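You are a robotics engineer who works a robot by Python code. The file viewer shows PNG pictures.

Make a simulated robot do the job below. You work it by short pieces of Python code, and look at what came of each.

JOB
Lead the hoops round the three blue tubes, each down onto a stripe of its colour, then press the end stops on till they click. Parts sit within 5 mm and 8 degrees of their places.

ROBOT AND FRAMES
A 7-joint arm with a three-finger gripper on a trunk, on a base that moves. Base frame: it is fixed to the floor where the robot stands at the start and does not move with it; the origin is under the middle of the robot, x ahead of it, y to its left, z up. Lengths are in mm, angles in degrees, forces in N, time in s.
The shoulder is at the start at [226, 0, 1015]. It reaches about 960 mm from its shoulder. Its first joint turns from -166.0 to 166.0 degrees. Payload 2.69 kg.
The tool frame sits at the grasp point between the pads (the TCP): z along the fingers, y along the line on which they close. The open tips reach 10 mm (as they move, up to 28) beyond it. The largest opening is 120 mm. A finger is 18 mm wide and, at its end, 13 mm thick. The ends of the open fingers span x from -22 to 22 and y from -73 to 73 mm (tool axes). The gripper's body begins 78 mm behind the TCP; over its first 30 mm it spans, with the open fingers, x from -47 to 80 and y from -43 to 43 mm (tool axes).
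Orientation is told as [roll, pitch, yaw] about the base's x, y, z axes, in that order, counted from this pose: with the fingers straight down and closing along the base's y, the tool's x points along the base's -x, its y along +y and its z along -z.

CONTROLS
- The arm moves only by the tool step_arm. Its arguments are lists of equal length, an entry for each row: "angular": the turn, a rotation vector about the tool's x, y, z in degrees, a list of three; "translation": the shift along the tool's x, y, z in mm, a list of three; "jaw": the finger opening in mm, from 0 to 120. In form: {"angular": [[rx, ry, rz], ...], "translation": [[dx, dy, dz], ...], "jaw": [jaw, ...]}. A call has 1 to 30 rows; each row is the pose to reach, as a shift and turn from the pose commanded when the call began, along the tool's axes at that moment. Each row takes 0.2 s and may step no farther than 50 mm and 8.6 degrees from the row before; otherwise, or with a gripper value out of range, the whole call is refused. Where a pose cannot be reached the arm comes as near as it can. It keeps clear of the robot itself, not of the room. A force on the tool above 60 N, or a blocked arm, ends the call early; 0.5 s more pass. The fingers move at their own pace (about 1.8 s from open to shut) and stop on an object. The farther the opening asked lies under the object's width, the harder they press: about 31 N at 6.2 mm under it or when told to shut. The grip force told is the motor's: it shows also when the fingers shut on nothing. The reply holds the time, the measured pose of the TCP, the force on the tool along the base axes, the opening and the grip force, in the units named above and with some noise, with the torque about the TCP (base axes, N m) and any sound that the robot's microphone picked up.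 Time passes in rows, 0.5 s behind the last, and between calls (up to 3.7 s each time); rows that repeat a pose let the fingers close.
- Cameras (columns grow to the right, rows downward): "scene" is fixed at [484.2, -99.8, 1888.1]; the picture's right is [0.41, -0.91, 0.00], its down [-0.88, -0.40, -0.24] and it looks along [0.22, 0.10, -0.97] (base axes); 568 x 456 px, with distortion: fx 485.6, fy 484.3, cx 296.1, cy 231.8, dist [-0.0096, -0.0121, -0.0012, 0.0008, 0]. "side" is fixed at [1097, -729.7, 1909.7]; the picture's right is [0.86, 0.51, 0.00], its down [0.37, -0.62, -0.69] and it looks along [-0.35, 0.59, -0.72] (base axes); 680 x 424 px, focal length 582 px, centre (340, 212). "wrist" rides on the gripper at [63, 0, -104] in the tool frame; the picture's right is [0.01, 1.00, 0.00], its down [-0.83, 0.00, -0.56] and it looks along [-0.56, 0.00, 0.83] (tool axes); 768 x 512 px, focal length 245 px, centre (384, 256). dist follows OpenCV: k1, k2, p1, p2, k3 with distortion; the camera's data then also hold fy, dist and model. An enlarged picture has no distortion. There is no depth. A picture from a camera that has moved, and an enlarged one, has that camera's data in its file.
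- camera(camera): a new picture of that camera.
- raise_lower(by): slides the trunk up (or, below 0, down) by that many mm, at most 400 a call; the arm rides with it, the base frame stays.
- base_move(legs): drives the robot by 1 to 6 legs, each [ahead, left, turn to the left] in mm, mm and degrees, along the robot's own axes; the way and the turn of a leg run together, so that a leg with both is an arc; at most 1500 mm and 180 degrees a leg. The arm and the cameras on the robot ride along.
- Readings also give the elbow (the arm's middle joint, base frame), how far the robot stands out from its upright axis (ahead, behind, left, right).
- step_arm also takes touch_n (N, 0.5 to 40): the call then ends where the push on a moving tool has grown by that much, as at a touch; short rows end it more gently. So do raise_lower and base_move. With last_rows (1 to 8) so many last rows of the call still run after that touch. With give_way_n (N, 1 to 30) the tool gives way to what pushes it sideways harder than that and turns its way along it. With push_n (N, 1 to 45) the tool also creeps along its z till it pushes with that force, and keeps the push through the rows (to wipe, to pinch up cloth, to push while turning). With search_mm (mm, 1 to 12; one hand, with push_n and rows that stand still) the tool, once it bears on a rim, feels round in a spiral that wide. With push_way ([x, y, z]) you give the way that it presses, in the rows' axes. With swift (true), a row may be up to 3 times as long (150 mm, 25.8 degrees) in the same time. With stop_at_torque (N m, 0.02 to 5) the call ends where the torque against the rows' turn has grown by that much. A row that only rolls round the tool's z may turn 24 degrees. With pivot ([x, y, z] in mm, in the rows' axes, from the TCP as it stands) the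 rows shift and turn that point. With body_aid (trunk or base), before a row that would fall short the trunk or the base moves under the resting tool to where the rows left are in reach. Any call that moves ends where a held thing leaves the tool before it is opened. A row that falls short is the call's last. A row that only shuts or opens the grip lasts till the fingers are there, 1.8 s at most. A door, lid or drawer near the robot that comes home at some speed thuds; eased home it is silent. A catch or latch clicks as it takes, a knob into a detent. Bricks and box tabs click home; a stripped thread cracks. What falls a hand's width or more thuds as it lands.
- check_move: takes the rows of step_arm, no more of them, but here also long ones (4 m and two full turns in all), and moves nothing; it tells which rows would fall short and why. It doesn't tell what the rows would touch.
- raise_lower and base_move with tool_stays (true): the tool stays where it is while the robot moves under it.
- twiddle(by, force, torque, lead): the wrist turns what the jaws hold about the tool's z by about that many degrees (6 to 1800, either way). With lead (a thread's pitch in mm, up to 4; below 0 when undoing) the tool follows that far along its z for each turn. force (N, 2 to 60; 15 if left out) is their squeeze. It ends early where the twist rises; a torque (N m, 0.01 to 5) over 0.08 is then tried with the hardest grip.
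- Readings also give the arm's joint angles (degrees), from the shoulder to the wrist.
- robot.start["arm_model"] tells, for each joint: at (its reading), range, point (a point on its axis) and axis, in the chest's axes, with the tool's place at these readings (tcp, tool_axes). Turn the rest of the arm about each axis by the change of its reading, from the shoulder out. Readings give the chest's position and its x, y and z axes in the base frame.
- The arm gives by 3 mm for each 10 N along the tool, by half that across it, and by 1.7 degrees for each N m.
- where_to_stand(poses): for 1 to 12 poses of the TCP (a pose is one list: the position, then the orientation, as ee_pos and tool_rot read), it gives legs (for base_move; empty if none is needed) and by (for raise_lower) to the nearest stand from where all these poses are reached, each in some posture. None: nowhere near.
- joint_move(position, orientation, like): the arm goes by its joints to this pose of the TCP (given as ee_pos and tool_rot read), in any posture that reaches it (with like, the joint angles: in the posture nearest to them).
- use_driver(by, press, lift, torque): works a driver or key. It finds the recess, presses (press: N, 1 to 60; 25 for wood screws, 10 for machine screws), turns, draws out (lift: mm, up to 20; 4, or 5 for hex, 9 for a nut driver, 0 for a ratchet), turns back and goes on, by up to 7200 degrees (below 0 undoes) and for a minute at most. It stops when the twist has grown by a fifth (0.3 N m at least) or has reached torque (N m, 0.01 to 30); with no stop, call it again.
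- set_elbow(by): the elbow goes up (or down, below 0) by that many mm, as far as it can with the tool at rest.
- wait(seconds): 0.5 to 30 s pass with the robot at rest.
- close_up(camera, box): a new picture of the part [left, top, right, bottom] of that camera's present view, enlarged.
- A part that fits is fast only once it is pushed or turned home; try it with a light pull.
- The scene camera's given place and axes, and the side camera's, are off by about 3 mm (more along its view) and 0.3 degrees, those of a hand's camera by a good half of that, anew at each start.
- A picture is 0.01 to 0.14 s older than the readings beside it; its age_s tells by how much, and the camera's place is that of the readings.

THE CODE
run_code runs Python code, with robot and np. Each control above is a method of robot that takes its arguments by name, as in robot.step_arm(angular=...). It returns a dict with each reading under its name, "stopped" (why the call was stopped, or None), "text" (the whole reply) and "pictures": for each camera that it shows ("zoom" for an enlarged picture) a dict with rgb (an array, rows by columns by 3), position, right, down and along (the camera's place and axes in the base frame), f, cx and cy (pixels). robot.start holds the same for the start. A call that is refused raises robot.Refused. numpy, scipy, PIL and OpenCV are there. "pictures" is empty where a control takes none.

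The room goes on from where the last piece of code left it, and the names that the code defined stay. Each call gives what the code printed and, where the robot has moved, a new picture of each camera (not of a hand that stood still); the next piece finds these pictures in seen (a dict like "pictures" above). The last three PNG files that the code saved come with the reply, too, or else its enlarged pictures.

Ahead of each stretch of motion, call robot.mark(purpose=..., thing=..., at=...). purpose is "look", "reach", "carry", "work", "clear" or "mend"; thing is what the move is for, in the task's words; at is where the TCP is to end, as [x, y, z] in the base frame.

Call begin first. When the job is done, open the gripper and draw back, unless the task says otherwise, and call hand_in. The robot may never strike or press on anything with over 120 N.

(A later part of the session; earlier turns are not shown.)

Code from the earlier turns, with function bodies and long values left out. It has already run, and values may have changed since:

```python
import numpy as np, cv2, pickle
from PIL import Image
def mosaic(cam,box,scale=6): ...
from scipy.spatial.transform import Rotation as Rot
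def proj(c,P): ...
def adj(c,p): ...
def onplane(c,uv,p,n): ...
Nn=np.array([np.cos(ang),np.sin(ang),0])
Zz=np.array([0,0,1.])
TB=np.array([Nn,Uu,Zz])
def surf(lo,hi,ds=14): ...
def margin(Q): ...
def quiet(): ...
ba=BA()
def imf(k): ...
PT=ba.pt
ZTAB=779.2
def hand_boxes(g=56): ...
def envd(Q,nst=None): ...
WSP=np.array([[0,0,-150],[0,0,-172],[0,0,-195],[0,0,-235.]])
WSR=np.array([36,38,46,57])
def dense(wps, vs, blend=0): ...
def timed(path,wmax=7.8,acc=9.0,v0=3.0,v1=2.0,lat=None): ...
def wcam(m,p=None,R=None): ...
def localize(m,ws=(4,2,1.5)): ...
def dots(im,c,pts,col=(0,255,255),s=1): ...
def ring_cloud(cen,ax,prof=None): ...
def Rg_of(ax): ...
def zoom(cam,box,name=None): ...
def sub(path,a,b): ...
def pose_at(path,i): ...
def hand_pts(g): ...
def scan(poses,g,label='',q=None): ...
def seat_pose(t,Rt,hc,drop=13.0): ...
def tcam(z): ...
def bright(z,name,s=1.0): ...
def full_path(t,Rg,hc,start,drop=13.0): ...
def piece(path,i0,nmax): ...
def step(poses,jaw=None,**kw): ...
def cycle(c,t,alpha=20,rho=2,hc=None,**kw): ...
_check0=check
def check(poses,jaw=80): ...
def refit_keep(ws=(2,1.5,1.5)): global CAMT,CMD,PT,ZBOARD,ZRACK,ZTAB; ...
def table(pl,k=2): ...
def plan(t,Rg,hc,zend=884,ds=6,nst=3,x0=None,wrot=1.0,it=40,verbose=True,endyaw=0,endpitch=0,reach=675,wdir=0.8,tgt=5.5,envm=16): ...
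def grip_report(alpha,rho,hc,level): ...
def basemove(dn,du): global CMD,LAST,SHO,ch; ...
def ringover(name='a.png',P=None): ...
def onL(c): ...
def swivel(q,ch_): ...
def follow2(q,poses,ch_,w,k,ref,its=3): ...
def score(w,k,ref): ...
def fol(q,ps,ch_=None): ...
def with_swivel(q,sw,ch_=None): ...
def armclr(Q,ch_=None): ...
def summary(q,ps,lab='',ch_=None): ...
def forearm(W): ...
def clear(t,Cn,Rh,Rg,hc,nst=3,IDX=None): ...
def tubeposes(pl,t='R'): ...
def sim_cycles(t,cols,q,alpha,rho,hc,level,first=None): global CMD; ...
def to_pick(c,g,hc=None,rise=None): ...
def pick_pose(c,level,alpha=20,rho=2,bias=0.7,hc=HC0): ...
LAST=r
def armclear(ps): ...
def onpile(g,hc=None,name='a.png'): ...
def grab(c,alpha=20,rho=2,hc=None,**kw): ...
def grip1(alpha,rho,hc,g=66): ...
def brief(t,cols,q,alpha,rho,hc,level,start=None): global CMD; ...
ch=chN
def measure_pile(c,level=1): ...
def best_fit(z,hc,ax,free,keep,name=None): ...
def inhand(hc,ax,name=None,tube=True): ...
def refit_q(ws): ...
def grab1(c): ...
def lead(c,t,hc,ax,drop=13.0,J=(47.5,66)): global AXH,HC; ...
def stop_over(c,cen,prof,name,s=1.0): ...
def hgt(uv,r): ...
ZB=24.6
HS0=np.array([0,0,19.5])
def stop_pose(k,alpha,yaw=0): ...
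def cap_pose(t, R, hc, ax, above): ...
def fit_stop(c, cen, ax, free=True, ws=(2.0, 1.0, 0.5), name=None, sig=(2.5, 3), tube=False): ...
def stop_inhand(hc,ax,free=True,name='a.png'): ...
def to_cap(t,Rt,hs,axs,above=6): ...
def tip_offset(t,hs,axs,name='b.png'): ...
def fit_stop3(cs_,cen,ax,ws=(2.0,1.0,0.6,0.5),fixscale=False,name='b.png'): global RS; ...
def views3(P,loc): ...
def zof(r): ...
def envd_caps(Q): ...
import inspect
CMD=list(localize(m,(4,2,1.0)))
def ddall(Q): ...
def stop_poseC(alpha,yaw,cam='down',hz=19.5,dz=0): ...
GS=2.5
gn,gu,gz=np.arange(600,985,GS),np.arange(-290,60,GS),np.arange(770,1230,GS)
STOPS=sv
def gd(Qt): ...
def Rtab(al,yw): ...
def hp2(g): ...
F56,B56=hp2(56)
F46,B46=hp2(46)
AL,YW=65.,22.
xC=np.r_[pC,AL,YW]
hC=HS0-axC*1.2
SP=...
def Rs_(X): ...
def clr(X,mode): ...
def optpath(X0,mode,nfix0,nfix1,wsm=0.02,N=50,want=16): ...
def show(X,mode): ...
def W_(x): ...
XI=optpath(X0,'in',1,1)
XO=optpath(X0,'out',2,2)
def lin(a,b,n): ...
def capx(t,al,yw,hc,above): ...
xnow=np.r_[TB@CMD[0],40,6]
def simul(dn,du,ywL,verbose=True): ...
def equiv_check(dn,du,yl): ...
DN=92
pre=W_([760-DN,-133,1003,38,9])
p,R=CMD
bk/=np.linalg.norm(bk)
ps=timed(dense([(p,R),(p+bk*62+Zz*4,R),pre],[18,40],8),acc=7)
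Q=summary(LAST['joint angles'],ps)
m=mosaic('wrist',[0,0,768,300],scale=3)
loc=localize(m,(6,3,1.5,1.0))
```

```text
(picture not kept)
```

```python
CMD=list(loc)
CT=TB@PT['C']
def sdstop(Qt):
    rr=np.hypot(Qt[...,0]-CT[0],Qt[...,1]-CT[1])-22.75; h=Qt[...,2]-(ZTAB+32.6)
    return np.hypot(np.maximum(rr,0),np.maximum(h,0))+np.minimum(np.maximum(rr,h),0)
def hp3(g):
    f,r_=hand_boxes(g); return np.vstack([surf(*b,ds=4) for b in f])
F56=hp3(56)
def clr(X,mode):
    R=Rs_(X); p=X[:,None,:3]; T=lambda S:p+np.einsum('nij,kj->nki',R,S)
    F,B=(F56,B56) if mode=='in' else (F46,B46)
    Ft=T(F); f=gd(Ft); b=gd(T(B)); w=gd(T(WSP))-WSR
    s=gd(T(SP)) if mode=='out' else sdstop(Ft)
    return f,b,w,s
xs0=np.r_[TB@CMD[0],38,9]
X0=np.array([xC,xC+[-1,0,8,0,0],[910,-93,845,60,22],[909,-101,872,54,21],[903,-112,905,48,18],[885,-125,945,45,15],[850,-134,978,42,12],[805,-135,996,40,10],xs0])
XI=optpath(X0,'in',1,1,N=70); show(XI,'in')
f,b,w,s=clr(XI,'in'); print(s.min())
for i in range(0,24,2): print(XI[i].round(1),f[i].min().round(1),b[i].min().round(1),w[i].min().round(1),s[i].min().round(1))
```

```text
[911. -91. 822.  65.  22.] f 1.5 b 9.2 w 14.6 s 5.3
[ 908. -103.  882.   52.   22.] f 21.0 b 13.0 w 16.1 s 35.9
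[ 904. -114.  926.   45.   20.] f 24.2 b 17.5 w 25.5 s 79.4
[ 898. -122.  955.   41.   17.] f 31.1 b 22.8 w 32.0 s 109.3
[ 888. -127.  974.   39.   16.] f 39.0 b 24.0 w 38.2 s 128.7
[ 876. -132.  986.   37.   15.] f 36.6 b 26.2 w 45.1 s 142.0
[ 864. -134.  995.   36.   14.] f 35.9 b 26.7 w 53.4 s 152.9
[ 853. -136. 1002.   35.   14.] f 35.2 b 29.0 w 61.3 s 163.1
[ 843. -138. 1009.   35.   13.] f 34.0 b 30.7 w 69.0 s 172.3
[ 832. -139. 1014.   35.   13.] f 32.1 b 30.4 w 77.3 s 180.3
[ 822. -139. 1017.   35.   12.] f 29.8 b 31.7 w 86.2 s 187.1
[ 812. -139. 1019.   36.   12.] f 29.0 b 35.0 w 95.4 s 192.6
[ 801. -139. 1019.   36.   11.] f 29.7 b 39.7 w 104.8 s 196.9
[ 791. -138. 1017.   37.   11.] f 30.6 b 45.4 w 114.1 s 200.1
[ 782. -137. 1014.   37.   10.] f 30.9 b 51.5 w 123.3 s 202.6
[ 773. -135. 1010.   37.   10.] f 33.1 b 57.5 w 132.0 s 204.5
[ 764. -133. 1006.   38.    9.] f 35.2 b 63.0 w 140.4 s 206.2
[ 759. -132. 1004.   38.    9.] f 35.8 b 65.9 w 145.3 s 207.3
min 1.5 9.2 13.2
2.8649910216120493
[910.9 -91.  822.4  65.   22. ] 1.5 9.2 14.6 5.3
[910.3 -93.2 833.7  62.4  22.2] 6.4 11.3 14.0 3.5
[909.8 -95.3 844.4  60.   22.4] 13.3 13.2 13.2 4.2
[909.3 -97.4 854.6  57.9  22.4] 20.8 12.4 13.3 9.9
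[908.8 -99.4 864.3  55.9  22.3] 20.7 12.2 13.9 18.4
[ 908.3 -101.4  873.5   54.1   22.2] 20.8 12.4 14.9 27.3
[ 907.8 -103.3  882.3   52.5   21.9] 21.0 13.0 16.1 35.9
[ 907.3 -105.1  890.6   51.    21.6] 21.3 13.8 17.5 44.2
[ 906.8 -106.9  898.5   49.6   21.3] 21.6 14.6 19.0 52.0
[ 906.2 -108.7  905.9   48.4   20.9] 22.1 15.5 20.5 59.5
[ 905.6 -110.4  912.9   47.3   20.5] 22.7 16.1 22.1 66.5
[ 904.9 -112.   919.5   46.4   20. ] 23.4 16.7 23.8 73.2
at 507 s; pictures: none, as the robot has not moved
```

```python
def xpath(X,V,first=None):
    # resample to ~1 mm
    s=np.r_[0,np.cumsum(np.linalg.norm(np.diff(X*[1,1,1,2,2],axis=0),axis=1))]; ss=np.linspace(0,s[-1],int(s[-1])+2)
    Xs=np.stack([np.interp(ss,s,X[:,j]) for j in range(5)],1); Vs=np.interp(ss,s,V)
    P=Xs[:,:3]@TB; Rr=TB.T@Rs_(Xs)
    if first is not None:   # blend the start into the present pose
        w=np.clip(1-ss/min(40,s[-1]),0,1); P=P+w[:,None]*(first[0]-P[0]); dv=Rot.from_matrix(first[1]@Rr[0].T).as_rotvec(); Rr=Rot.from_rotvec(w[:,None]*dv).as_matrix()@Rr
    Q=Rot.from_matrix(Rr).as_quat()
    for i in range(1,len(Q)):
        if Q[i]@Q[i-1]<0: Q[i]*=-1
    return P,Q,Vs
Xa=XI[5:][::-1]; Va=np.interp(Xa[:,2],[850,900,960,1000],[8,12,18,22])
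ps=timed(xpath(Xa,Va,CMD),wmax=3.5,acc=4)
print(len(ps)); scan(ps,56); Q=summary(LAST['joint angles'],ps+[W_(xC)]); print(Q[-1].round()); print(check(ps+[W_(xC)],56))
robot.mark(purpose='reach',thing='end stop',at=[float(x) for x in W_(xC)[0]])
r=step(ps,56)
m=mosaic('wrist',[0,0,768,300],scale=3)
try:
    loc=localize(m,(3,1.5,1.0))
except Exception as e: print(e)
z1=zoom('side',(330,150,500,300),'a.png'); z2=zoom('scene',(200,90,360,230),'b.png'); z3=zoom('wrist',(264,80,504,260),'c.png')
```

```text
21
scan  finger/body/wrist [ 6.  12.1 13.2] at [0.98 0.91 0.98]
 err 0.000 margin [130  48 113  34 149   6 135] min|q6| 87 step 12.0 swivel [-30 -31 -29] -27 clr 24
[-21.  76.  28.  36. -15. -87. -33.]
forearm clearance 24.1
every row is in reach
t511 n21 err [ 2.  -0.9  0.9] [-0.3 -0.   0.1] F [ 0.2  0.7 -0.2] gap 55.9 0.2 q [-23  72  28  47 -11 -89 -35]
few edges 0
at 511 s; pictures: scene, wrist, side, a.png, b.png, c.png
```

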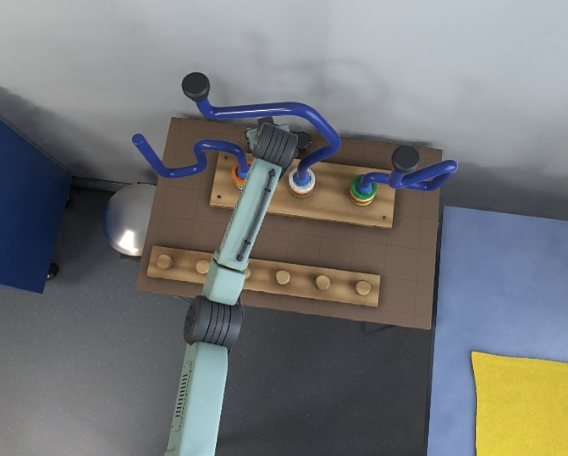

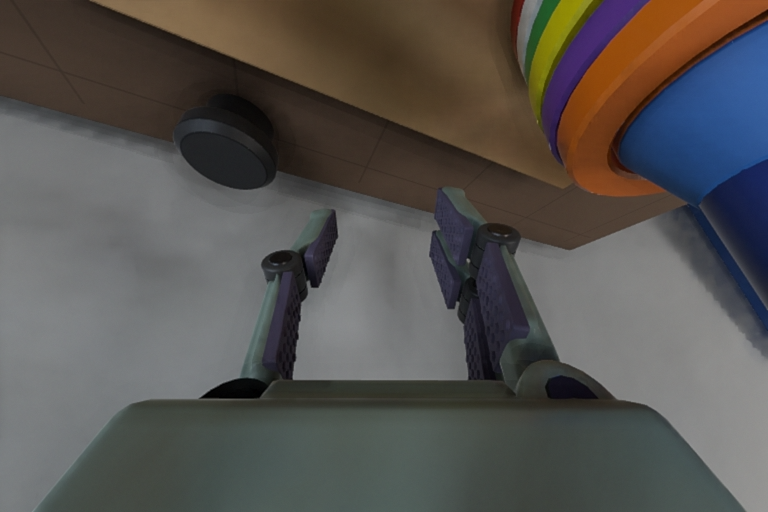

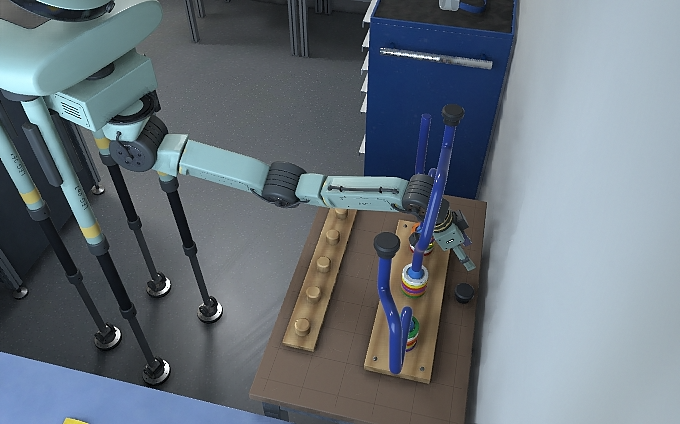

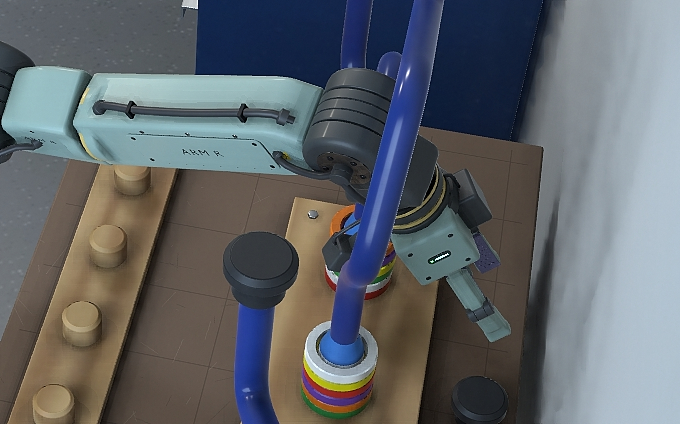

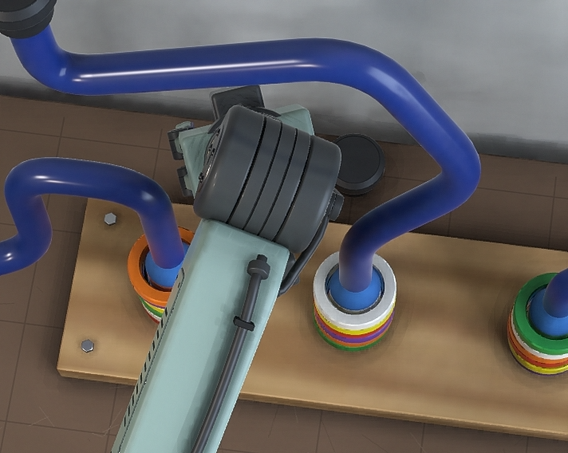

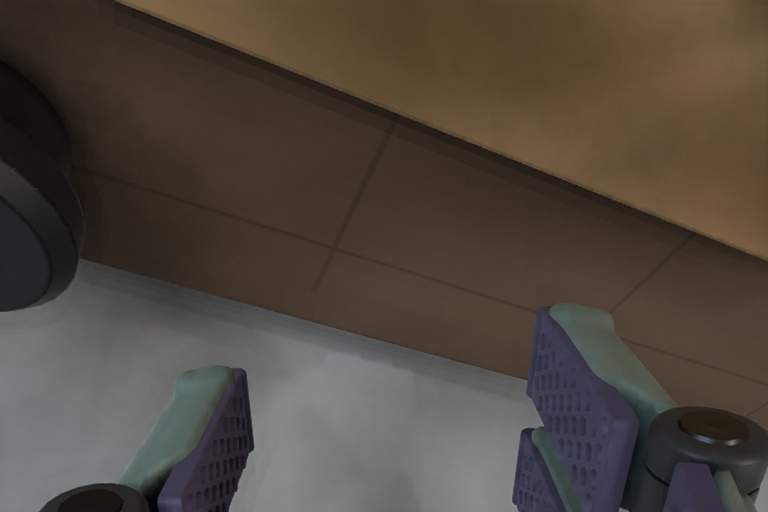

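```python
print(LAST['text'])
bS=adj(robot.start['pictures']['scene'],ba.cam['S']); bD=adj(robot.start['pictures']['side'],ba.cam['D'])
print([n for n in ('ray','unproj','onplane','backproj','hit') if n in globals()])
from scipy.optimize import least_squares
o=least_squares(lambda x:np.r_[np.ravel(proj(bD,np.r_[x,811.6]@TB))-[464.5,290.5]],[918,-160]); print(o.x)
Cn=np.r_[o.x,ZTAB]@TB
ims=[]
for cam,k,hw in (('side','D',32),('scene','S',32)):
    b=adj(robot.start['pictures'][cam],ba.cam[k]); c=Cn+Zz*20-Nn*15; uv=proj(b,c)
    z=adj(zoom(cam,[uv[0]-hw*1.2,uv[1]-hw,uv[0]+hw*1.2,uv[1]+hw]),ba.cam[k]); im=(np.sqrt(z['rgb'].astype(np.float32))*16).clip(0,255).astype(np.uint8).copy()
    dots(im,z,ring_cloud(Cn,Zz,[(17,0.8),(22.75,28.6),(19,32.6)])[::5])
    ims.append(im[:424])
Image.fromarray(np.hstack(ims)).save('a.png')
z3=zoom('wrist',(140,70,320,210),'c.png')
```

```text
time: 511.3
ee_pos: [901.1, 168.3, 850.4]
tool_rot: [-0.3, -31.0, 39.3]
contact_force: [0.0, 0.7, -0.2]
moment: [-0.02, 0.0, 0.01]
finger_gap: 55.9
gripper_force: 0.2
joint angles: [-22.6, 72.2, 28.0, 47.3, -10.7, -89.1, -35.0]
elbow: [464.5, 75.4, 936.5]
joints allow a turn about the tool's z of: [220.0, -150.0]
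trunk travel left (down, up): [-593.0, 20.0]
robot x, y, heading: [-91.3, -41.9, -0.2]
stands out: [1035.0, 306.0, 306.0, 306.0]
chest position: [33.3, -43.4, 1014.1]
chest axes: [[1.0, -0.001, 0.0], [0.001, 1.0, 0.0], [0.0, 0.0, 1.0]]
['ray', 'onplane']
[ 928.39 -180.06]
at 511 s; pictures: a.png, c.png
```

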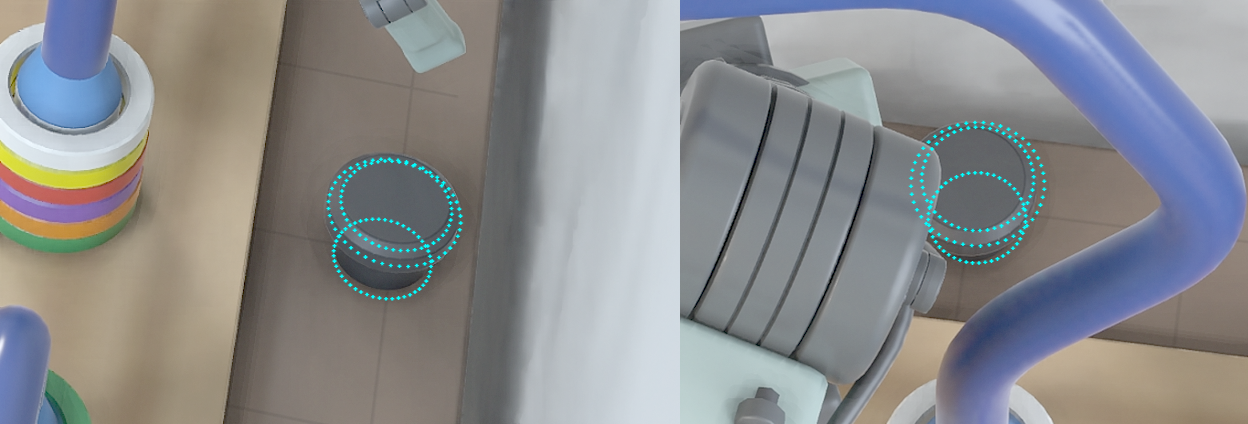

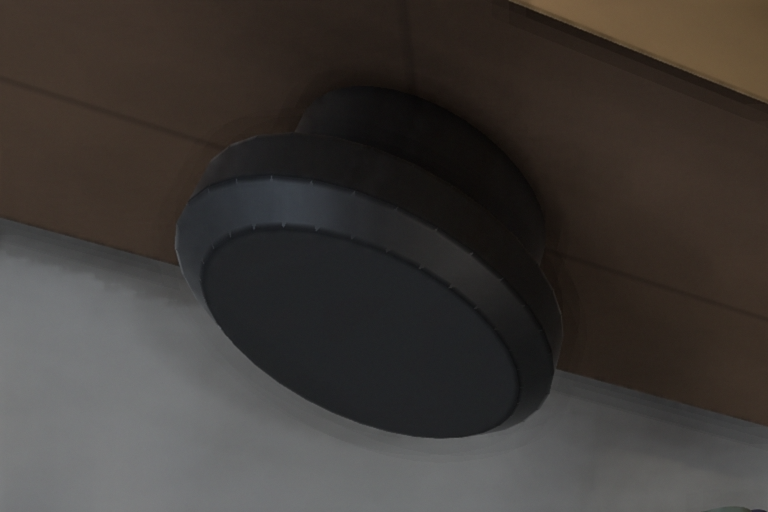

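```python
def fixviews(P):
    out=[]
    for cam,k in (('side','D'),('scene','S')):
        b=adj(robot.start['pictures'][cam],ba.cam[k]); uv=proj(b,P); out.append(adj(zoom(cam,[uv[0]-35,uv[1]-35,uv[0]+35,uv[1]+35]),ba.cam[k]))
    return out
cen0=np.array([927,-177.5,ZTAB+ZB])@TB
cenF,aF=fit_stop3(fixviews(cen0),cen0,Zz,ws=(3,2,1,0.6,0.5),fixscale=True,name='a.png'); print('fixed cams',TB@cenF,np.degrees(TB@aF)[:2])
cw=wcam(zoom('wrist',(140,70,320,210)),*CMD)
cenW,aW=fit_stop3([cw],cenF,Zz,ws=(3,2,1,0.6,0.5),fixscale=True,name='b.png'); print('wrist cam',TB@cenW,np.degrees(TB@aW)[:2])
z=zoom('scene',(40,140,180,250),'c.png')
```

```text
scale 1.005 inliers 0.63
fixed cams [ 927.72 -177.19  803.34] [-0.6  -0.97]
scale 1.005 inliers 0.84
wrist cam [ 927.24 -177.44  801.91] [-0.96 -0.52]
at 511 s; pictures: a.png, b.png, c.png
```

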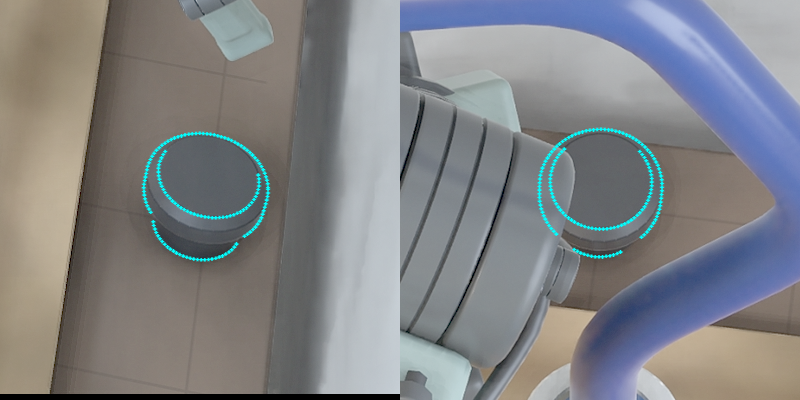

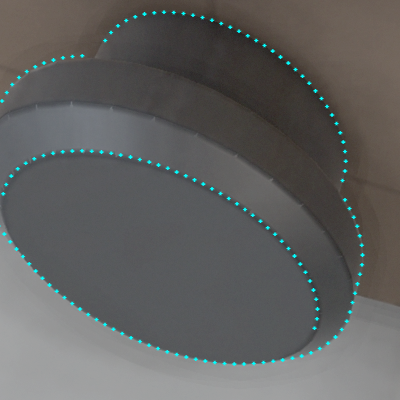

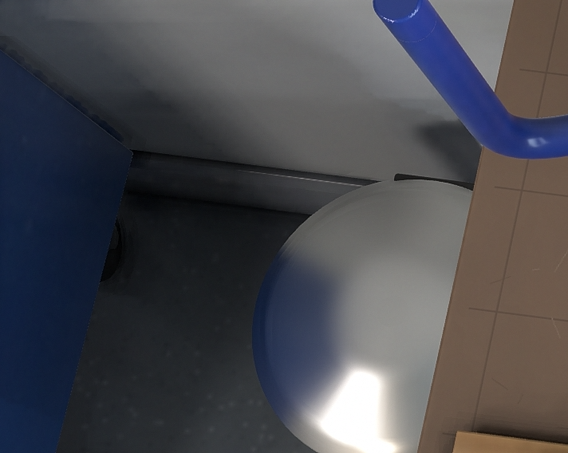

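```python
za=adj(zoom('scene',(40,140,180,250)),ba.cam['S'])
for uv in ((135,194),(200,202),(300,214)): print('floor line',(TB@onplane(za,np.array(uv,float),[0,0,0],Zz)).round(0))
for uv in ((140,151),(250,166),(370,181)): print('skirting top',[(TB@onplane(za,np.array(uv,float),[0,0,h],Zz)).round(0)[0] for h in (60,80,100,120)])
quiet()
PT['C']=np.array([927.5,-177.3,PT['C'][2]])@TB; CT=TB@PT['C']
sv=STOPS; STOPS=[]
gu=np.arange(-340,60,GS); G0=np.array([600,-340,770.])
GRID=np.zeros((len(gn),len(gu),len(gz)),np.float32); UU,ZZ=np.meshgrid(gu,gz,indexing='ij')
for i,n_ in enumerate(gn): GRID[i]=ddall(np.stack([np.full(UU.size,n_),UU.ravel(),ZZ.ravel()],1)@TB).reshape(UU.shape)
STOPS=sv
for al in (40,45,50,55,58,61,64,67,70):
    row=[]
    for yw in (-8,-12,-16,-20,-24,-28):
        R=Rtab(al,yw); p=CT*[1,1,0]+[0,0,ZTAB+ZB+1.0]-R@HS0
        row.append('%4.1f/%5.1f/%5.1f'%(gd(p+F56@R.T).min(),gd(p+B56@R.T).min(),(gd(p+WSP@R.T)-WSR).min()))
    print(al,' | '.join(row))
```

```text
floor line [964. 773.   0.]
floor line [965. 705.   0.]
floor line [966. 600.   0.]
skirting top [np.float64(992.0), np.float64(986.0), np.float64(980.0), np.float64(974.0)]
skirting top [np.float64(991.0), np.float64(985.0), np.float64(979.0), np.float64(973.0)]
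skirting top [np.float64(992.0), np.float64(986.0), np.float64(979.0), np.float64(973.0)]
40  3.9/-14.3/-10.8 |  3.9/-14.3/ -2.8 |  3.9/-13.6/  5.3 |  3.9/-12.4/ 12.7 |  3.6/ -9.3/  1.5 |  1.7/ -3.6/ -9.8
45  4.7/-12.2/-14.0 |  4.7/-10.1/ -5.9 |  4.7/-10.5/  2.2 |  4.7/ -6.4/ 10.1 |  2.7/ -5.1/ -1.1 |  0.8/ -2.8/-12.2
50  5.7/ -9.1/-13.6 |  5.7/ -7.2/ -6.1 |  5.7/ -6.6/  1.4 |  4.1/ -3.8/  8.9 |  2.0/  0.7/ -0.9 |  0.1/ -0.1/-11.3
55  6.8/ -8.2/ -9.5 |  6.8/ -7.6/ -3.0 |  5.7/ -6.5/  3.5 |  3.5/  0.5/ 10.1 |  1.4/  4.3/  5.0 | -0.5/  5.5/ -3.4
58  7.5/ -7.2/ -7.3 |  7.5/ -7.8/ -0.3 |  5.4/ -6.3/  6.1 |  3.2/  0.5/ 12.1 |  1.1/  7.5/ 11.0 | -0.8/  9.6/  3.8
61  8.3/ -4.9/ -4.6 |  7.6/ -3.5/  1.8 |  5.2/ -4.2/  8.2 |  3.0/  1.6/ 14.7 |  0.9/  7.9/ 18.4 | -1.0/ 11.3/ 12.4
64  9.2/ -3.8/ -0.4 |  7.4/  2.6/  5.2 |  5.0/  1.2/ 10.9 |  2.8/  4.1/ 16.8 |  0.7/  9.4/ 18.4 | -1.1/  9.3/ 15.7
67  9.8/ -0.4/  5.0 |  7.3/  3.5/  9.8 |  4.9/  7.5/ 14.7 |  2.7/  8.6/ 17.2 |  0.6/ 10.2/ 15.0 | -1.2/  7.3/ 13.0
70  9.8/  1.9/ 11.4 |  7.2/  6.5/ 15.3 |  4.8/ 12.5/ 17.1 |  2.6/ 11.0/ 15.4 |  0.6/  8.1/ 13.8 | -1.3/  5.3/ 12.5
at 511 s; pictures: q.png
```

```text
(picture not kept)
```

```python
src=inspect.getsource(envd).replace('966-','975-'); exec(src)
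sv=STOPS; STOPS=[]
for i,n_ in enumerate(gn):
    if n_>900: GRID[i]=ddall(np.stack([np.full(UU.size,n_),UU.ravel(),ZZ.ravel()],1)@TB).reshape(UU.shape)
STOPS=sv
for al in (58,60,62,64):
    row=[]
    for yw in (-22,-23.5,-25,-26.5,-28):
        R=Rtab(al,yw); p=CT*[1,1,0]+[0,0,ZTAB+ZB+0.3]-R@HS0
        row.append('%4.1f/%5.1f/%5.1f'%(gd(p+F56@R.T).min(),gd(p+B56@R.T).min(),(gd(p+WSP@R.T)-WSR).min()))
    print(al,' | '.join(row))
AL,YW=61.,-25.5
RC=Rtab(AL,YW); pC=CT*[1,1,0]+[0,0,ZTAB+ZB+0.0]-RC@HS0; xC=np.r_[pC,AL,YW]; print(xC)
axC=RC.T@np.array([0,0,1.]); hC=HS0.copy(); e1=np.array([0,1.,0]); e2=np.cross(axC,e1)
SP=np.array([hC+axC*(h-ZB)+r_*(np.cos(t)*e1+np.sin(t)*e2) for r_,h in ((17,0),(22.75,20.5),(22.75,28.6)) for t in np.arange(0,6.28,0.39)])
xs0=XI[5].copy(); print(xs0, TB@CMD[0])
X0=np.array([xC,xC+[-1,1,9,0,0],[920,-168,848,58,-23],[925,-150,860,57,-12],[926,-128,862,57,2],[920,-108,858,58,14],xs0])
XI2=optpath(X0,'in',1,1,N=60,wsm=0.05); show(XI2,'in')
f,b,w,s=clr(XI2,'in'); print(s.min())
for i in range(0,60,5): print(XI2[i].round(1),f[i].min().round(1),b[i].min().round(1),w[i].min().round(1),s[i].min().round(1))
```

```text
58  6.8/  4.1/ 14.4 |  6.8/  6.7/ 11.6 |  6.8/  8.6/  8.8 |  6.8/  9.6/  6.0 |  6.8/  9.3/  3.4
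60  7.4/  4.3/ 16.5 |  7.4/  6.8/ 16.2 |  7.4/  9.3/ 13.7 |  7.4/ 11.8/ 11.3 |  7.4/ 12.1/  9.0
62  7.9/  5.1/ 18.2 |  7.9/  7.5/ 20.4 |  7.9/  9.8/ 19.2 |  7.9/ 12.1/ 17.1 |  7.9/ 14.5/ 15.1
64  8.5/  6.5/ 19.4 |  8.5/  8.6/ 19.4 |  8.5/ 10.7/ 18.4 |  8.5/ 12.9/ 17.3 |  7.9/ 15.1/ 16.3
[ 918.97 -173.23  820.61   61.    -25.5 ]
[909.53 -96.34 849.53  58.93  22.38] [909.53 -96.34 849.53]
[ 919. -173.  821.   61.  -26.] f 7.3 b 10.3 w 15.5 s 5.3
[ 913. -164.  859.   54.  -22.] f 15.0 b 11.1 w 12.3 s 20.7
[ 911. -157.  890.   49.  -18.] f 18.8 b 11.2 w 15.3 s 49.6
[ 911. -151.  912.   46.  -13.] f 21.2 b 15.9 w 20.6 s 72.9
[ 912. -146.  928.   44.   -9.] f 22.9 b 19.5 w 24.5 s 89.6
[ 912. -141.  937.   43.   -5.] f 24.4 b 22.3 w 23.9 s 100.2
[ 913. -138.  942.   42.   -2.] f 25.8 b 23.8 w 24.3 s 105.5
[ 914. -135.  942.   42.    1.] f 26.7 b 24.1 w 25.2 s 105.8
[ 915. -132.  939.   42.    3.] f 27.0 b 23.7 w 26.2 s 103.0
[ 916. -128.  935.   42.    5.] f 26.9 b 22.6 w 27.1 s 98.3
[ 917. -124.  928.   43.    7.] f 26.7 b 21.6 w 26.1 s 91.8
[ 918. -120.  920.   44.    9.] f 24.6 b 20.9 w 24.0 s 83.5
[ 919. -116.  910.   45.   11.] f 22.5 b 20.2 w 22.1 s 73.2
[ 920. -112.  898.   47.   14.] f 21.2 b 18.5 w 21.0 s 61.1
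[ 919. -109.  884.   49.   16.] f 20.9 b 16.4 w 20.5 s 48.0
[ 917. -105.  870.   52.   19.] f 22.4 b 17.0 w 19.5 s 35.5
[ 913. -100.  857.   56.   21.] f 26.3 b 15.4 w 16.4 s 26.6
[910. -96. 850.  59.  22.] f 17.9 b 12.7 w 13.2 s 25.0
min 7.3 10.3 12.2
3.0323368991509425
[ 919.  -173.2  820.6   61.   -25.5] 7.3 10.3 15.5 5.3
[ 916.1 -169.4  837.8   57.6  -24.2] 11.9 10.6 15.7 3.0
[ 914.  -165.8  853.5   54.6  -22.8] 14.1 10.9 12.7 14.7
[ 912.5 -162.5  867.6   52.1  -21.1] 16.1 11.4 12.3 28.4
[ 911.5 -159.4  880.4   50.   -19.3] 17.7 11.3 13.6 40.4
[ 910.9 -156.4  891.8   48.3  -17.4] 19.0 11.5 15.7 51.8
[ 910.7 -153.7  901.9   46.9  -15.5] 20.1 13.5 18.0 62.0
[ 910.7 -151.2  910.7   45.7  -13.6] 21.0 15.5 20.2 71.2
[ 910.9 -148.9  918.2   44.8  -11.6] 21.8 17.2 22.1 79.2
[ 911.3 -146.7  924.7   44.1   -9.8] 22.5 18.7 23.7 86.0
[ 911.7 -144.8  930.    43.4   -8.1] 23.2 20.1 24.4 91.8
[ 912.  -143.   934.2   42.9   -6.5] 23.8 21.3 24.0 96.5
at 511 s; pictures: none, as the robot has not moved
```

```python
XI3=optpath(X0,'in',1,1,N=60,wsm=0.12,want=11); show(XI3,'in')
f,b,w,s=clr(XI3,'in'); print(s.min())
for i in range(0,60,5): print(XI3[i].round(1),f[i].min().round(1),b[i].min().round(1),w[i].min().round(1),s[i].min().round(1))
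```

```text
[ 919. -173.  821.   61.  -26.] f 7.3 b 10.3 w 15.5 s 5.3
[ 914. -169.  837.   58.  -24.] f 14.2 b 10.6 w 15.0 s 3.6
[ 912. -164.  848.   56.  -22.] f 16.4 b 11.5 w 13.0 s 9.5
[ 913. -159.  856.   54.  -19.] f 16.8 b 12.5 w 13.8 s 16.9
[ 915. -153.  860.   53.  -16.] f 16.4 b 12.4 w 15.4 s 21.6
[ 917. -148.  863.   53.  -12.] f 16.1 b 11.6 w 16.6 s 24.2
[ 919. -143.  864.   53.   -9.] f 16.3 b 12.1 w 17.3 s 25.5
[ 921. -138.  864.   53.   -5.] f 16.8 b 13.3 w 17.5 s 25.7
[ 922. -134.  864.   53.   -1.] f 17.9 b 14.4 w 17.6 s 25.3
[ 923. -129.  863.   53.    2.] f 19.1 b 14.7 w 17.8 s 24.6
[ 923. -124.  862.   53.    5.] f 20.5 b 14.9 w 18.2 s 23.7
[ 923. -119.  861.   54.    8.] f 22.5 b 15.3 w 18.6 s 22.5
[ 922. -115.  860.   54.   11.] f 22.2 b 15.9 w 19.0 s 21.2
[ 920. -111.  858.   55.   14.] f 22.5 b 16.7 w 19.2 s 20.4
[ 918. -108.  855.   55.   16.] f 23.6 b 17.8 w 18.9 s 20.0
[ 915. -104.  853.   57.   19.] f 25.5 b 17.2 w 17.8 s 20.6
[912. -99. 851.  58.  21.] f 20.6 b 15.1 w 15.3 s 22.7
[910. -96. 850.  59.  22.] f 17.9 b 12.7 w 13.2 s 25.0
min 7.3 10.2 13.0
3.4985003169909836
[ 919.  -173.2  820.6   61.   -25.5] 7.3 10.3 15.5 5.3
[ 916.3 -171.4  828.1   59.8  -25.2] 11.7 10.3 16.0 4.6
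[ 914.4 -169.4  834.7   58.7  -24.7] 13.6 10.5 15.9 3.7
[ 913.2 -167.5  840.3   57.7  -24. ] 15.0 10.8 14.2 4.3
[ 912.4 -165.4  845.1   56.8  -23.1] 15.9 11.1 13.2 6.6
[ 912.2 -163.3  849.1   56.   -22.1] 16.5 11.6 13.0 10.2
[ 912.3 -161.2  852.5   55.2  -21. ] 16.8 12.0 13.2 13.6
[ 912.7 -159.   855.2   54.6  -19.7] 16.8 12.4 13.6 16.4
[ 913.4 -156.9  857.5   54.   -18.3] 16.7 12.9 14.3 18.8
[ 914.3 -154.7  859.3   53.6  -16.9] 16.5 12.9 15.0 20.6
[ 915.2 -152.6  860.7   53.2  -15.4] 16.3 12.2 15.6 22.1
[ 916.1 -150.4  861.9   52.9  -13.9] 16.2 11.7 16.2 23.3
at 511 s; pictures: none, as the robot has not moved
```

```python
Xa=XI3[22:][::-1]; Va=np.full(len(Xa),9.)
ps=timed(xpath(Xa,Va,CMD),wmax=4.0,acc=3)
print(len(ps)); scan(ps,56); Q=summary(LAST['joint angles'],ps+[W_(xC)]); print(Q[-1].round()); t_=check(ps+[W_(xC)],56); print(t_); assert 'every row' in t_
robot.mark(purpose='reach',thing='end stop',at=[float(x) for x in W_(xC)[0]])
r=step(ps,56)
cen0=np.r_[CT[:2],ZTAB+ZB]@TB
cw=wcam(zoom('wrist',(290,105,480,231)),*CMD)
cenW,aW=fit_stop3([cw],cen0,Zz,ws=(3,2,1,0.6,0.5),fixscale=True,name='b.png'); print('wrist cam',TB@cenW,np.degrees(TB@aW)[:2])
z1=zoom('side',(330,170,500,320),'a.png')
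```

```text
15
scan  finger/body/wrist [ 6.4 11.3 13. ] at [0.96 0.96 0.92]
 err 0.000 margin [138  50 118  36 130  27 138] min|q6| 80 step 13.0 swivel [-27 -26] -26 clr 22
[-22.  74.  27.  38. -34. -80.  13.]
forearm clearance 21.9
every row is in reach
t515 n15 err [1.  0.3 1. ] [-0.  -0.3  0.3] F [ 0.5 -1.4  0.5] gap 55.9 0.0 q [-26  69  28  52 -33 -82   7]
scale 1.005 inliers 0.80
wrist cam [ 928.07 -176.7   802.19] [-0.66 -0.22]
at 515 s; pictures: scene, wrist, side, b.png, a.png
```

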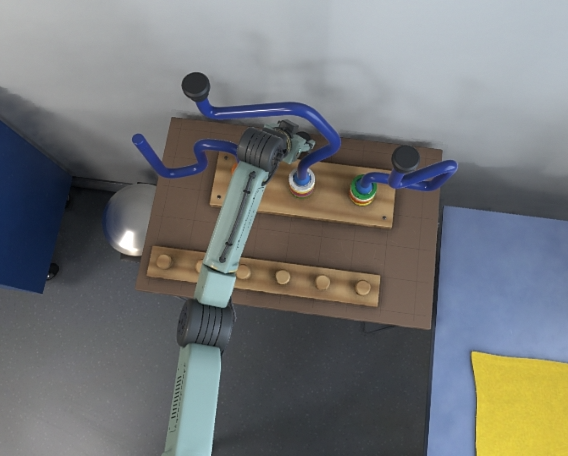

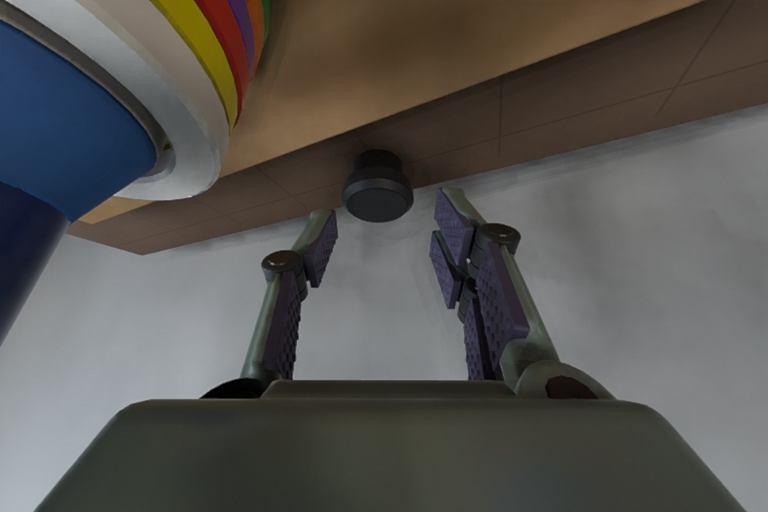

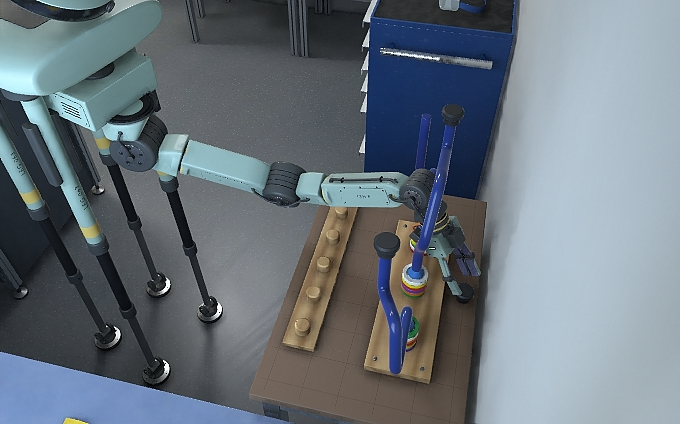

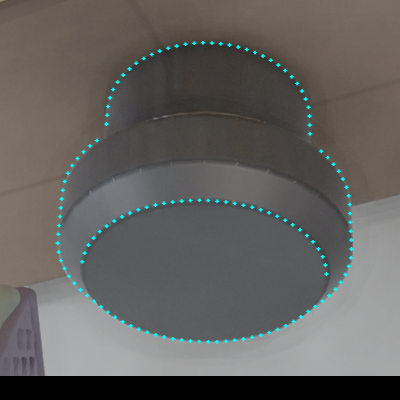

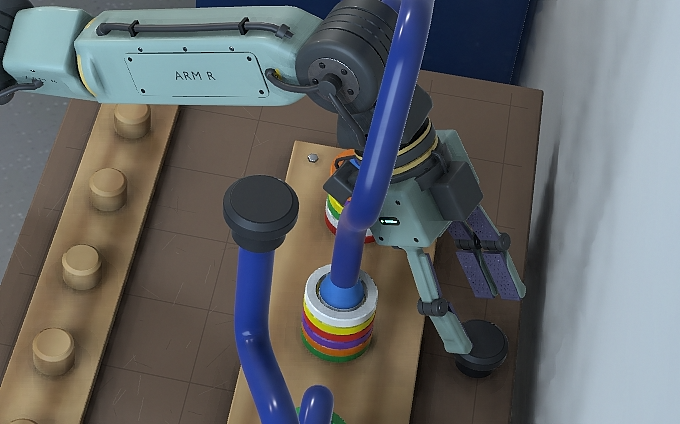

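```python
d_=np.array([0.3,0.5,-1.1])@TB
Xa=XI3[:23][::-1]; P,Qq,V=xpath(Xa,np.full(len(Xa),7.),CMD); P=P+np.linspace(0,1,len(P))[:,None]**0.5*d_
ps=timed((P,Qq,V),wmax=3.0,acc=2.5,v1=1.5); g=ps[-1]
t_=check(ps,56); print(len(ps),t_); assert 'every row' in t_
robot.mark(purpose='reach',thing='end stop',at=[float(x) for x in g[0]])
r=step(ps+[g,g],[56]*(len(ps)+1)+[37])
STOPS=[]
hs,axs,q_=stop_inhand(HS0.copy(),axC.copy())
```

```text
forearm clearance 20.9
7 every row is in reach
t517 n9 err [0.1 0.5 0.8] [-0.  -0.2 -0. ] F [-0.9 -0.2 -0.1] gap 44.9 29.6 q [-22  74  28  39 -34 -80  13]
stop in hand [-0.68  0.11 18.9 ] alpha 59.9 roll 0.4 q 0.85
at 517 s; pictures: scene, wrist, side, a.png
```

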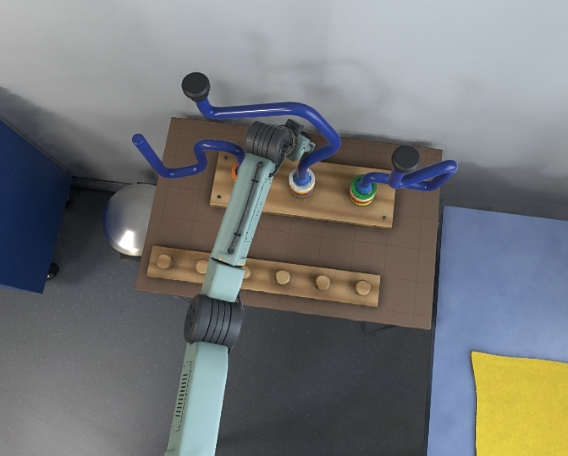

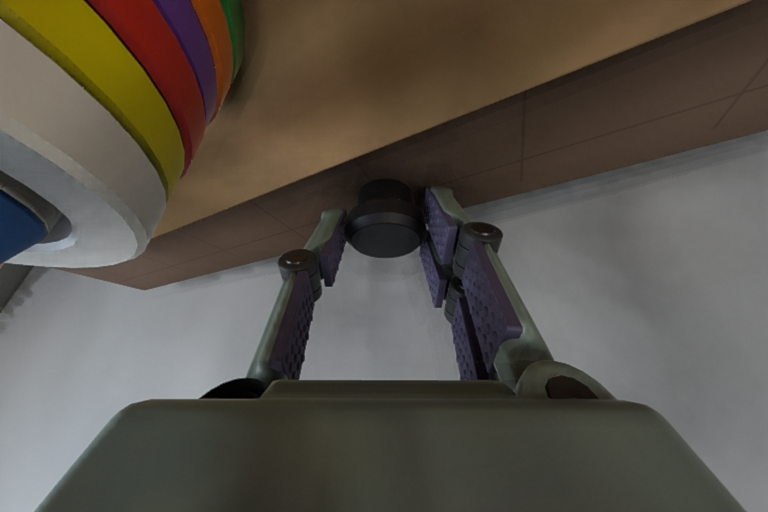

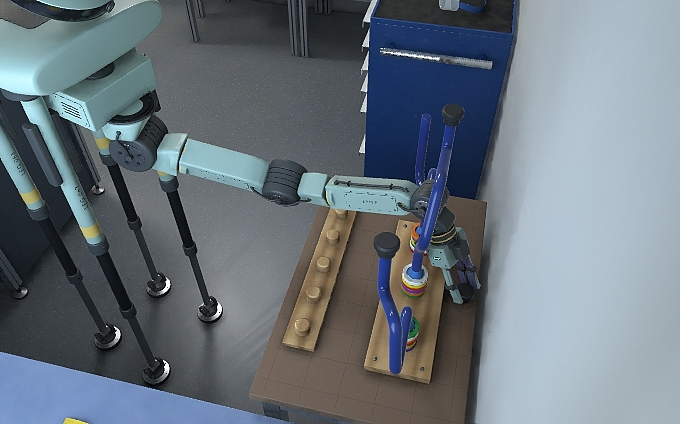

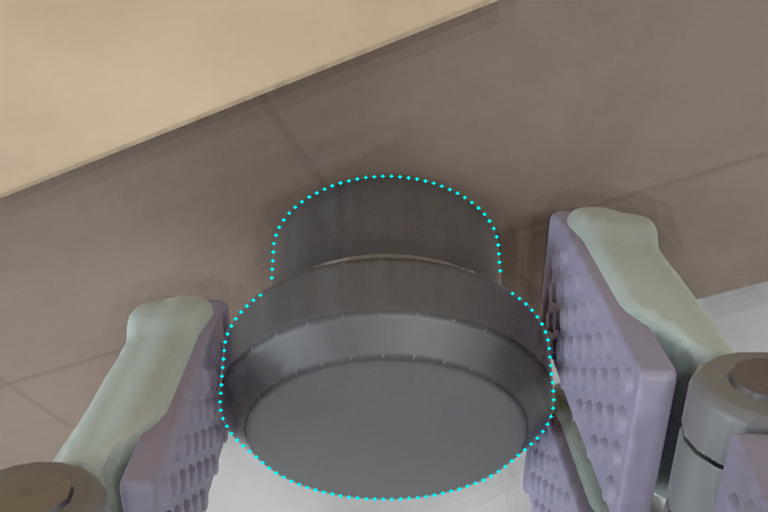

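```python
axC=axs.copy(); hC=hs.copy(); e1=np.array([0,1.,0]); e2=np.cross(axC,e1)
SP=np.array([hC+axC*(h-ZB)+r_*(np.cos(t)*e1+np.sin(t)*e2) for r_,h in ((17,0),(22.75,20.5),(22.75,28.6)) for t in np.arange(0,6.28,0.39)])
X0=np.array([xC,xC+[-1,1,8,0,0],[913,-166,850,55,-22],[908,-157,890,49,-17],[897,-146,930,45,-10],[870,-138,968,43,-4],[830,-136,990,42,0],[795,-136,1000,42,2],[765,-134,1008,42,4.]])
XO=optpath(X0,'out',2,1,N=60,wsm=0.04,want=15); show(XO,'out')
qn=np.array(LAST['joint angles'],float)
Q1,E1=fol(qn,[W_(x) for x in XO[::6]]+[W_(XO[-1])]); print(E1.max(),Q1[-1].round(),margin(Q1).round())
for dn in (0,-40,-60,-80,-100):
    for yl in (0,10,20):
        ch2=(ch[0]+np.array([dn,0,0.])@TB,ch[1]); e=capx('L',60,yl,hC,6); x1=XO[-1]+[dn,0,0,0,0]
        s3=[W_(x) for x in lin(x1,e+[-20,-25,14,0,0],14)+lin(e+[-20,-25,14,0,0],e,3)+lin(e,e-[0,0,24,0,0],3)]
        Q3,E3=fol(Q1[-1],s3,ch2); print(dn,yl,'err %.3f'%E3.max(),'q6',Q3[:,5].min().round(),Q3[-4].round(),Q3[-1].round(),round(swivel(Q3[-1],ch2)))
```

```text
[ 919. -173.  821.   61.  -26.] f 6.7 b 10.3 w 15.5 s 0.5
[ 918. -169.  836.   59.  -24.] f 12.1 b 11.3 w 14.9 s 16.0
[ 916. -162.  859.   53.  -20.] f 14.0 b 12.6 w 12.0 s 24.4
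[ 914. -155.  886.   49.  -16.] f 17.8 b 10.6 w 15.8 s 25.9
[ 909. -151.  909.   47.  -13.] f 23.8 b 15.1 w 19.7 s 30.1
[ 902. -148.  930.   46.  -11.] f 31.7 b 17.3 w 23.3 s 36.6
[ 894. -146.  946.   45.   -8.] f 41.3 b 22.3 w 26.0 s 44.9
[ 884. -144.  959.   44.   -7.] f 42.1 b 25.7 w 33.6 s 54.3
[ 873. -142.  969.   43.   -5.] f 36.7 b 22.6 w 38.4 s 59.3
[ 861. -140.  978.   42.   -4.] f 33.2 b 24.6 w 45.3 s 53.5
[ 850. -139.  986.   42.   -2.] f 32.0 b 23.7 w 53.5 s 48.2
[ 838. -139.  992.   42.   -1.] f 30.6 b 24.8 w 63.1 s 44.4
[ 825. -138.  997.   42.   -0.] f 28.7 b 29.3 w 74.2 s 41.3
[ 812. -137. 1001.   42.    1.] f 26.6 b 36.2 w 86.3 s 40.3
[ 799. -136. 1004.   42.    2.] f 26.2 b 44.7 w 98.9 s 40.0
[ 786. -135. 1006.   42.    3.] f 29.7 b 53.6 w 111.6 s 41.4
[ 773. -134. 1007.   42.    4.] f 34.9 b 62.4 w 124.3 s 45.5
[ 765. -134. 1008.   42.    4.] f 38.1 b 67.7 w 131.7 s 47.8
min 6.7 10.3 11.9
2.525556178413465e-09 [ -32.   61.   29.  103.  -15. -110.  -26.] [132.  50. 118.  36. 130.   5. 146.]
0 0 err 0.081 q6 -115.0 [ -55.   90.   31.   67.  -51. -113.   -8.] [ -56.   87.   32.   71.  -50. -112.   -9.] -36
0 10 err 0.101 q6 -115.0 [ -56.   91.   35.   69.  -49. -113.  -19.] [ -56.   88.   35.   72.  -49. -112.  -20.] -40
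0 20 err 0.125 q6 -115.0 [ -56.   93.   39.   69.  -48. -113.  -29.] [ -57.   90.   40.   72.  -48. -113.  -30.] -46
-40 0 err 0.037 q6 -115.0 [ -46.   92.   22.   55.  -36. -111.    1.] [ -47.   88.   22.   59.  -36. -111.   -0.] -24
-40 10 err 0.053 q6 -115.0 [ -46.   92.   25.   56.  -33. -111.  -10.] [ -46.   88.   25.   61.  -33. -111.  -10.] -28
-40 20 err 0.074 q6 -115.0 [ -45.   92.   28.   56.  -31. -112.  -19.] [ -46.   89.   28.   61.  -31. -112.  -20.] -31
-60 0 err 0.004 q6 -115.0 [ -42.   94.   18.   47.  -30. -108.    4.] [ -43.   90.   18.   52.  -30. -108.    4.] -20
-60 10 err 0.021 q6 -115.0 [ -41.   94.   20.   49.  -26. -108.   -6.] [ -42.   89.   20.   53.  -26. -109.   -6.] -22
-60 20 err 0.040 q6 -115.0 [ -40.   94.   22.   49.  -23. -109.  -15.] [ -41.   90.   23.   53.  -23. -109.  -16.] -25
-80 0 err 0.000 q6 -113.0 [ -40.   98.   18.   36.  -29. -102.    7.] [ -41.   93.   18.   43.  -29. -103.    5.] -20
-80 10 err 0.000 q6 -114.0 [ -39.   97.   19.   39.  -24. -103.   -3.] [ -40.   93.   19.   45.  -24. -104.   -4.] -21
-80 20 err 0.003 q6 -115.0 [ -37.   98.   20.   39.  -19. -104.  -12.] [ -38.   93.   20.   45.  -19. -105.  -13.] -22
-100 0 err 0.001 q6 -112.0 [-36. 107.  19.  16. -28. -93.  11.] [-38.  99.  19.  30. -29. -97.   8.] -20
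-100 10 err 0.000 q6 -113.0 [-36. 104.  20.  22. -23. -95.  -0.] [-37.  98.  19.  33. -24. -98.  -2.] -21
-100 20 err 0.000 q6 -113.0 [-34. 105.  20.  22. -18. -95. -10.] [-36.  98.  20.  33. -18. -99. -12.] -22
at 517 s; pictures: none, as the robot has not moved
```

```python
iend=int(np.argmin(np.abs(XO[:,0]-846))); Xa=XO[:iend+1]
Xb=np.array(lin(Xa[-1],Xa[-1]+[-85,0,0,0,0],30)); f,b,w,s=clr(Xb,'out'); print('backing out',f.min().round(1),b.min().round(1),w.min().round(1),s.min().round(1))
Va=np.interp(Xa[:,2],[820,850,900,950],[6,10,12,18])
ps=timed(xpath(Xa,Va,CMD),wmax=3.5,acc=3.5,v0=2.5,v1=3)
print(len(ps)); scan(ps,46); Q=summary(LAST['joint angles'],ps); t_=check(ps,37); print(t_); assert 'every row' in t_ and min(f.min(),b.min(),w.min(),s.min())>20
robot.mark(purpose='carry',thing='end stop',at=[float(x) for x in W_(capx('L',60,10,hC,6))[0]])
r=step(ps,37)
assert r['stopped'] is None and 43<r['finger_gap']<47
basemove(-85,0)
m=mosaic('wrist',[0,0,768,300],scale=3); loc=localize(m,(6,3,1.5,1.0))
hs,axs,q_=stop_inhand(hs,axs)
print(TB@loc[0], TB@CMD[0])
```

```text
backing out 15.9 22.2 59.2 30.3
19
scan  finger/body/wrist [ 8.8 10.5 11.9] at [0.   0.33 0.21]
 err 0.000 margin [134  50 119  37 130  19 153] min|q6| 80 step 4.0 swivel [-26 -25 -25] -25 clr 22
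forearm clearance 22.0
every row is in reach
Traceback (most recent call last):
  File "code128", line 5, in <module>
    print(len(ps)); scan(ps,46); Q=summary(LAST['joint angles'],ps); t_=check(ps,37); print(t_); assert 'every row' in t_ and min(f.min(),b.min(),w.min(),s.min())>20
                                                                                                        ^^^^^^^^^^^^^^^^^^^^^^^^^^^^^^^^^^^^^^^^^^^^^^^^^^^^^^^^^^^^^
AssertionError
at 517 s; pictures: scene, wrist, side
```

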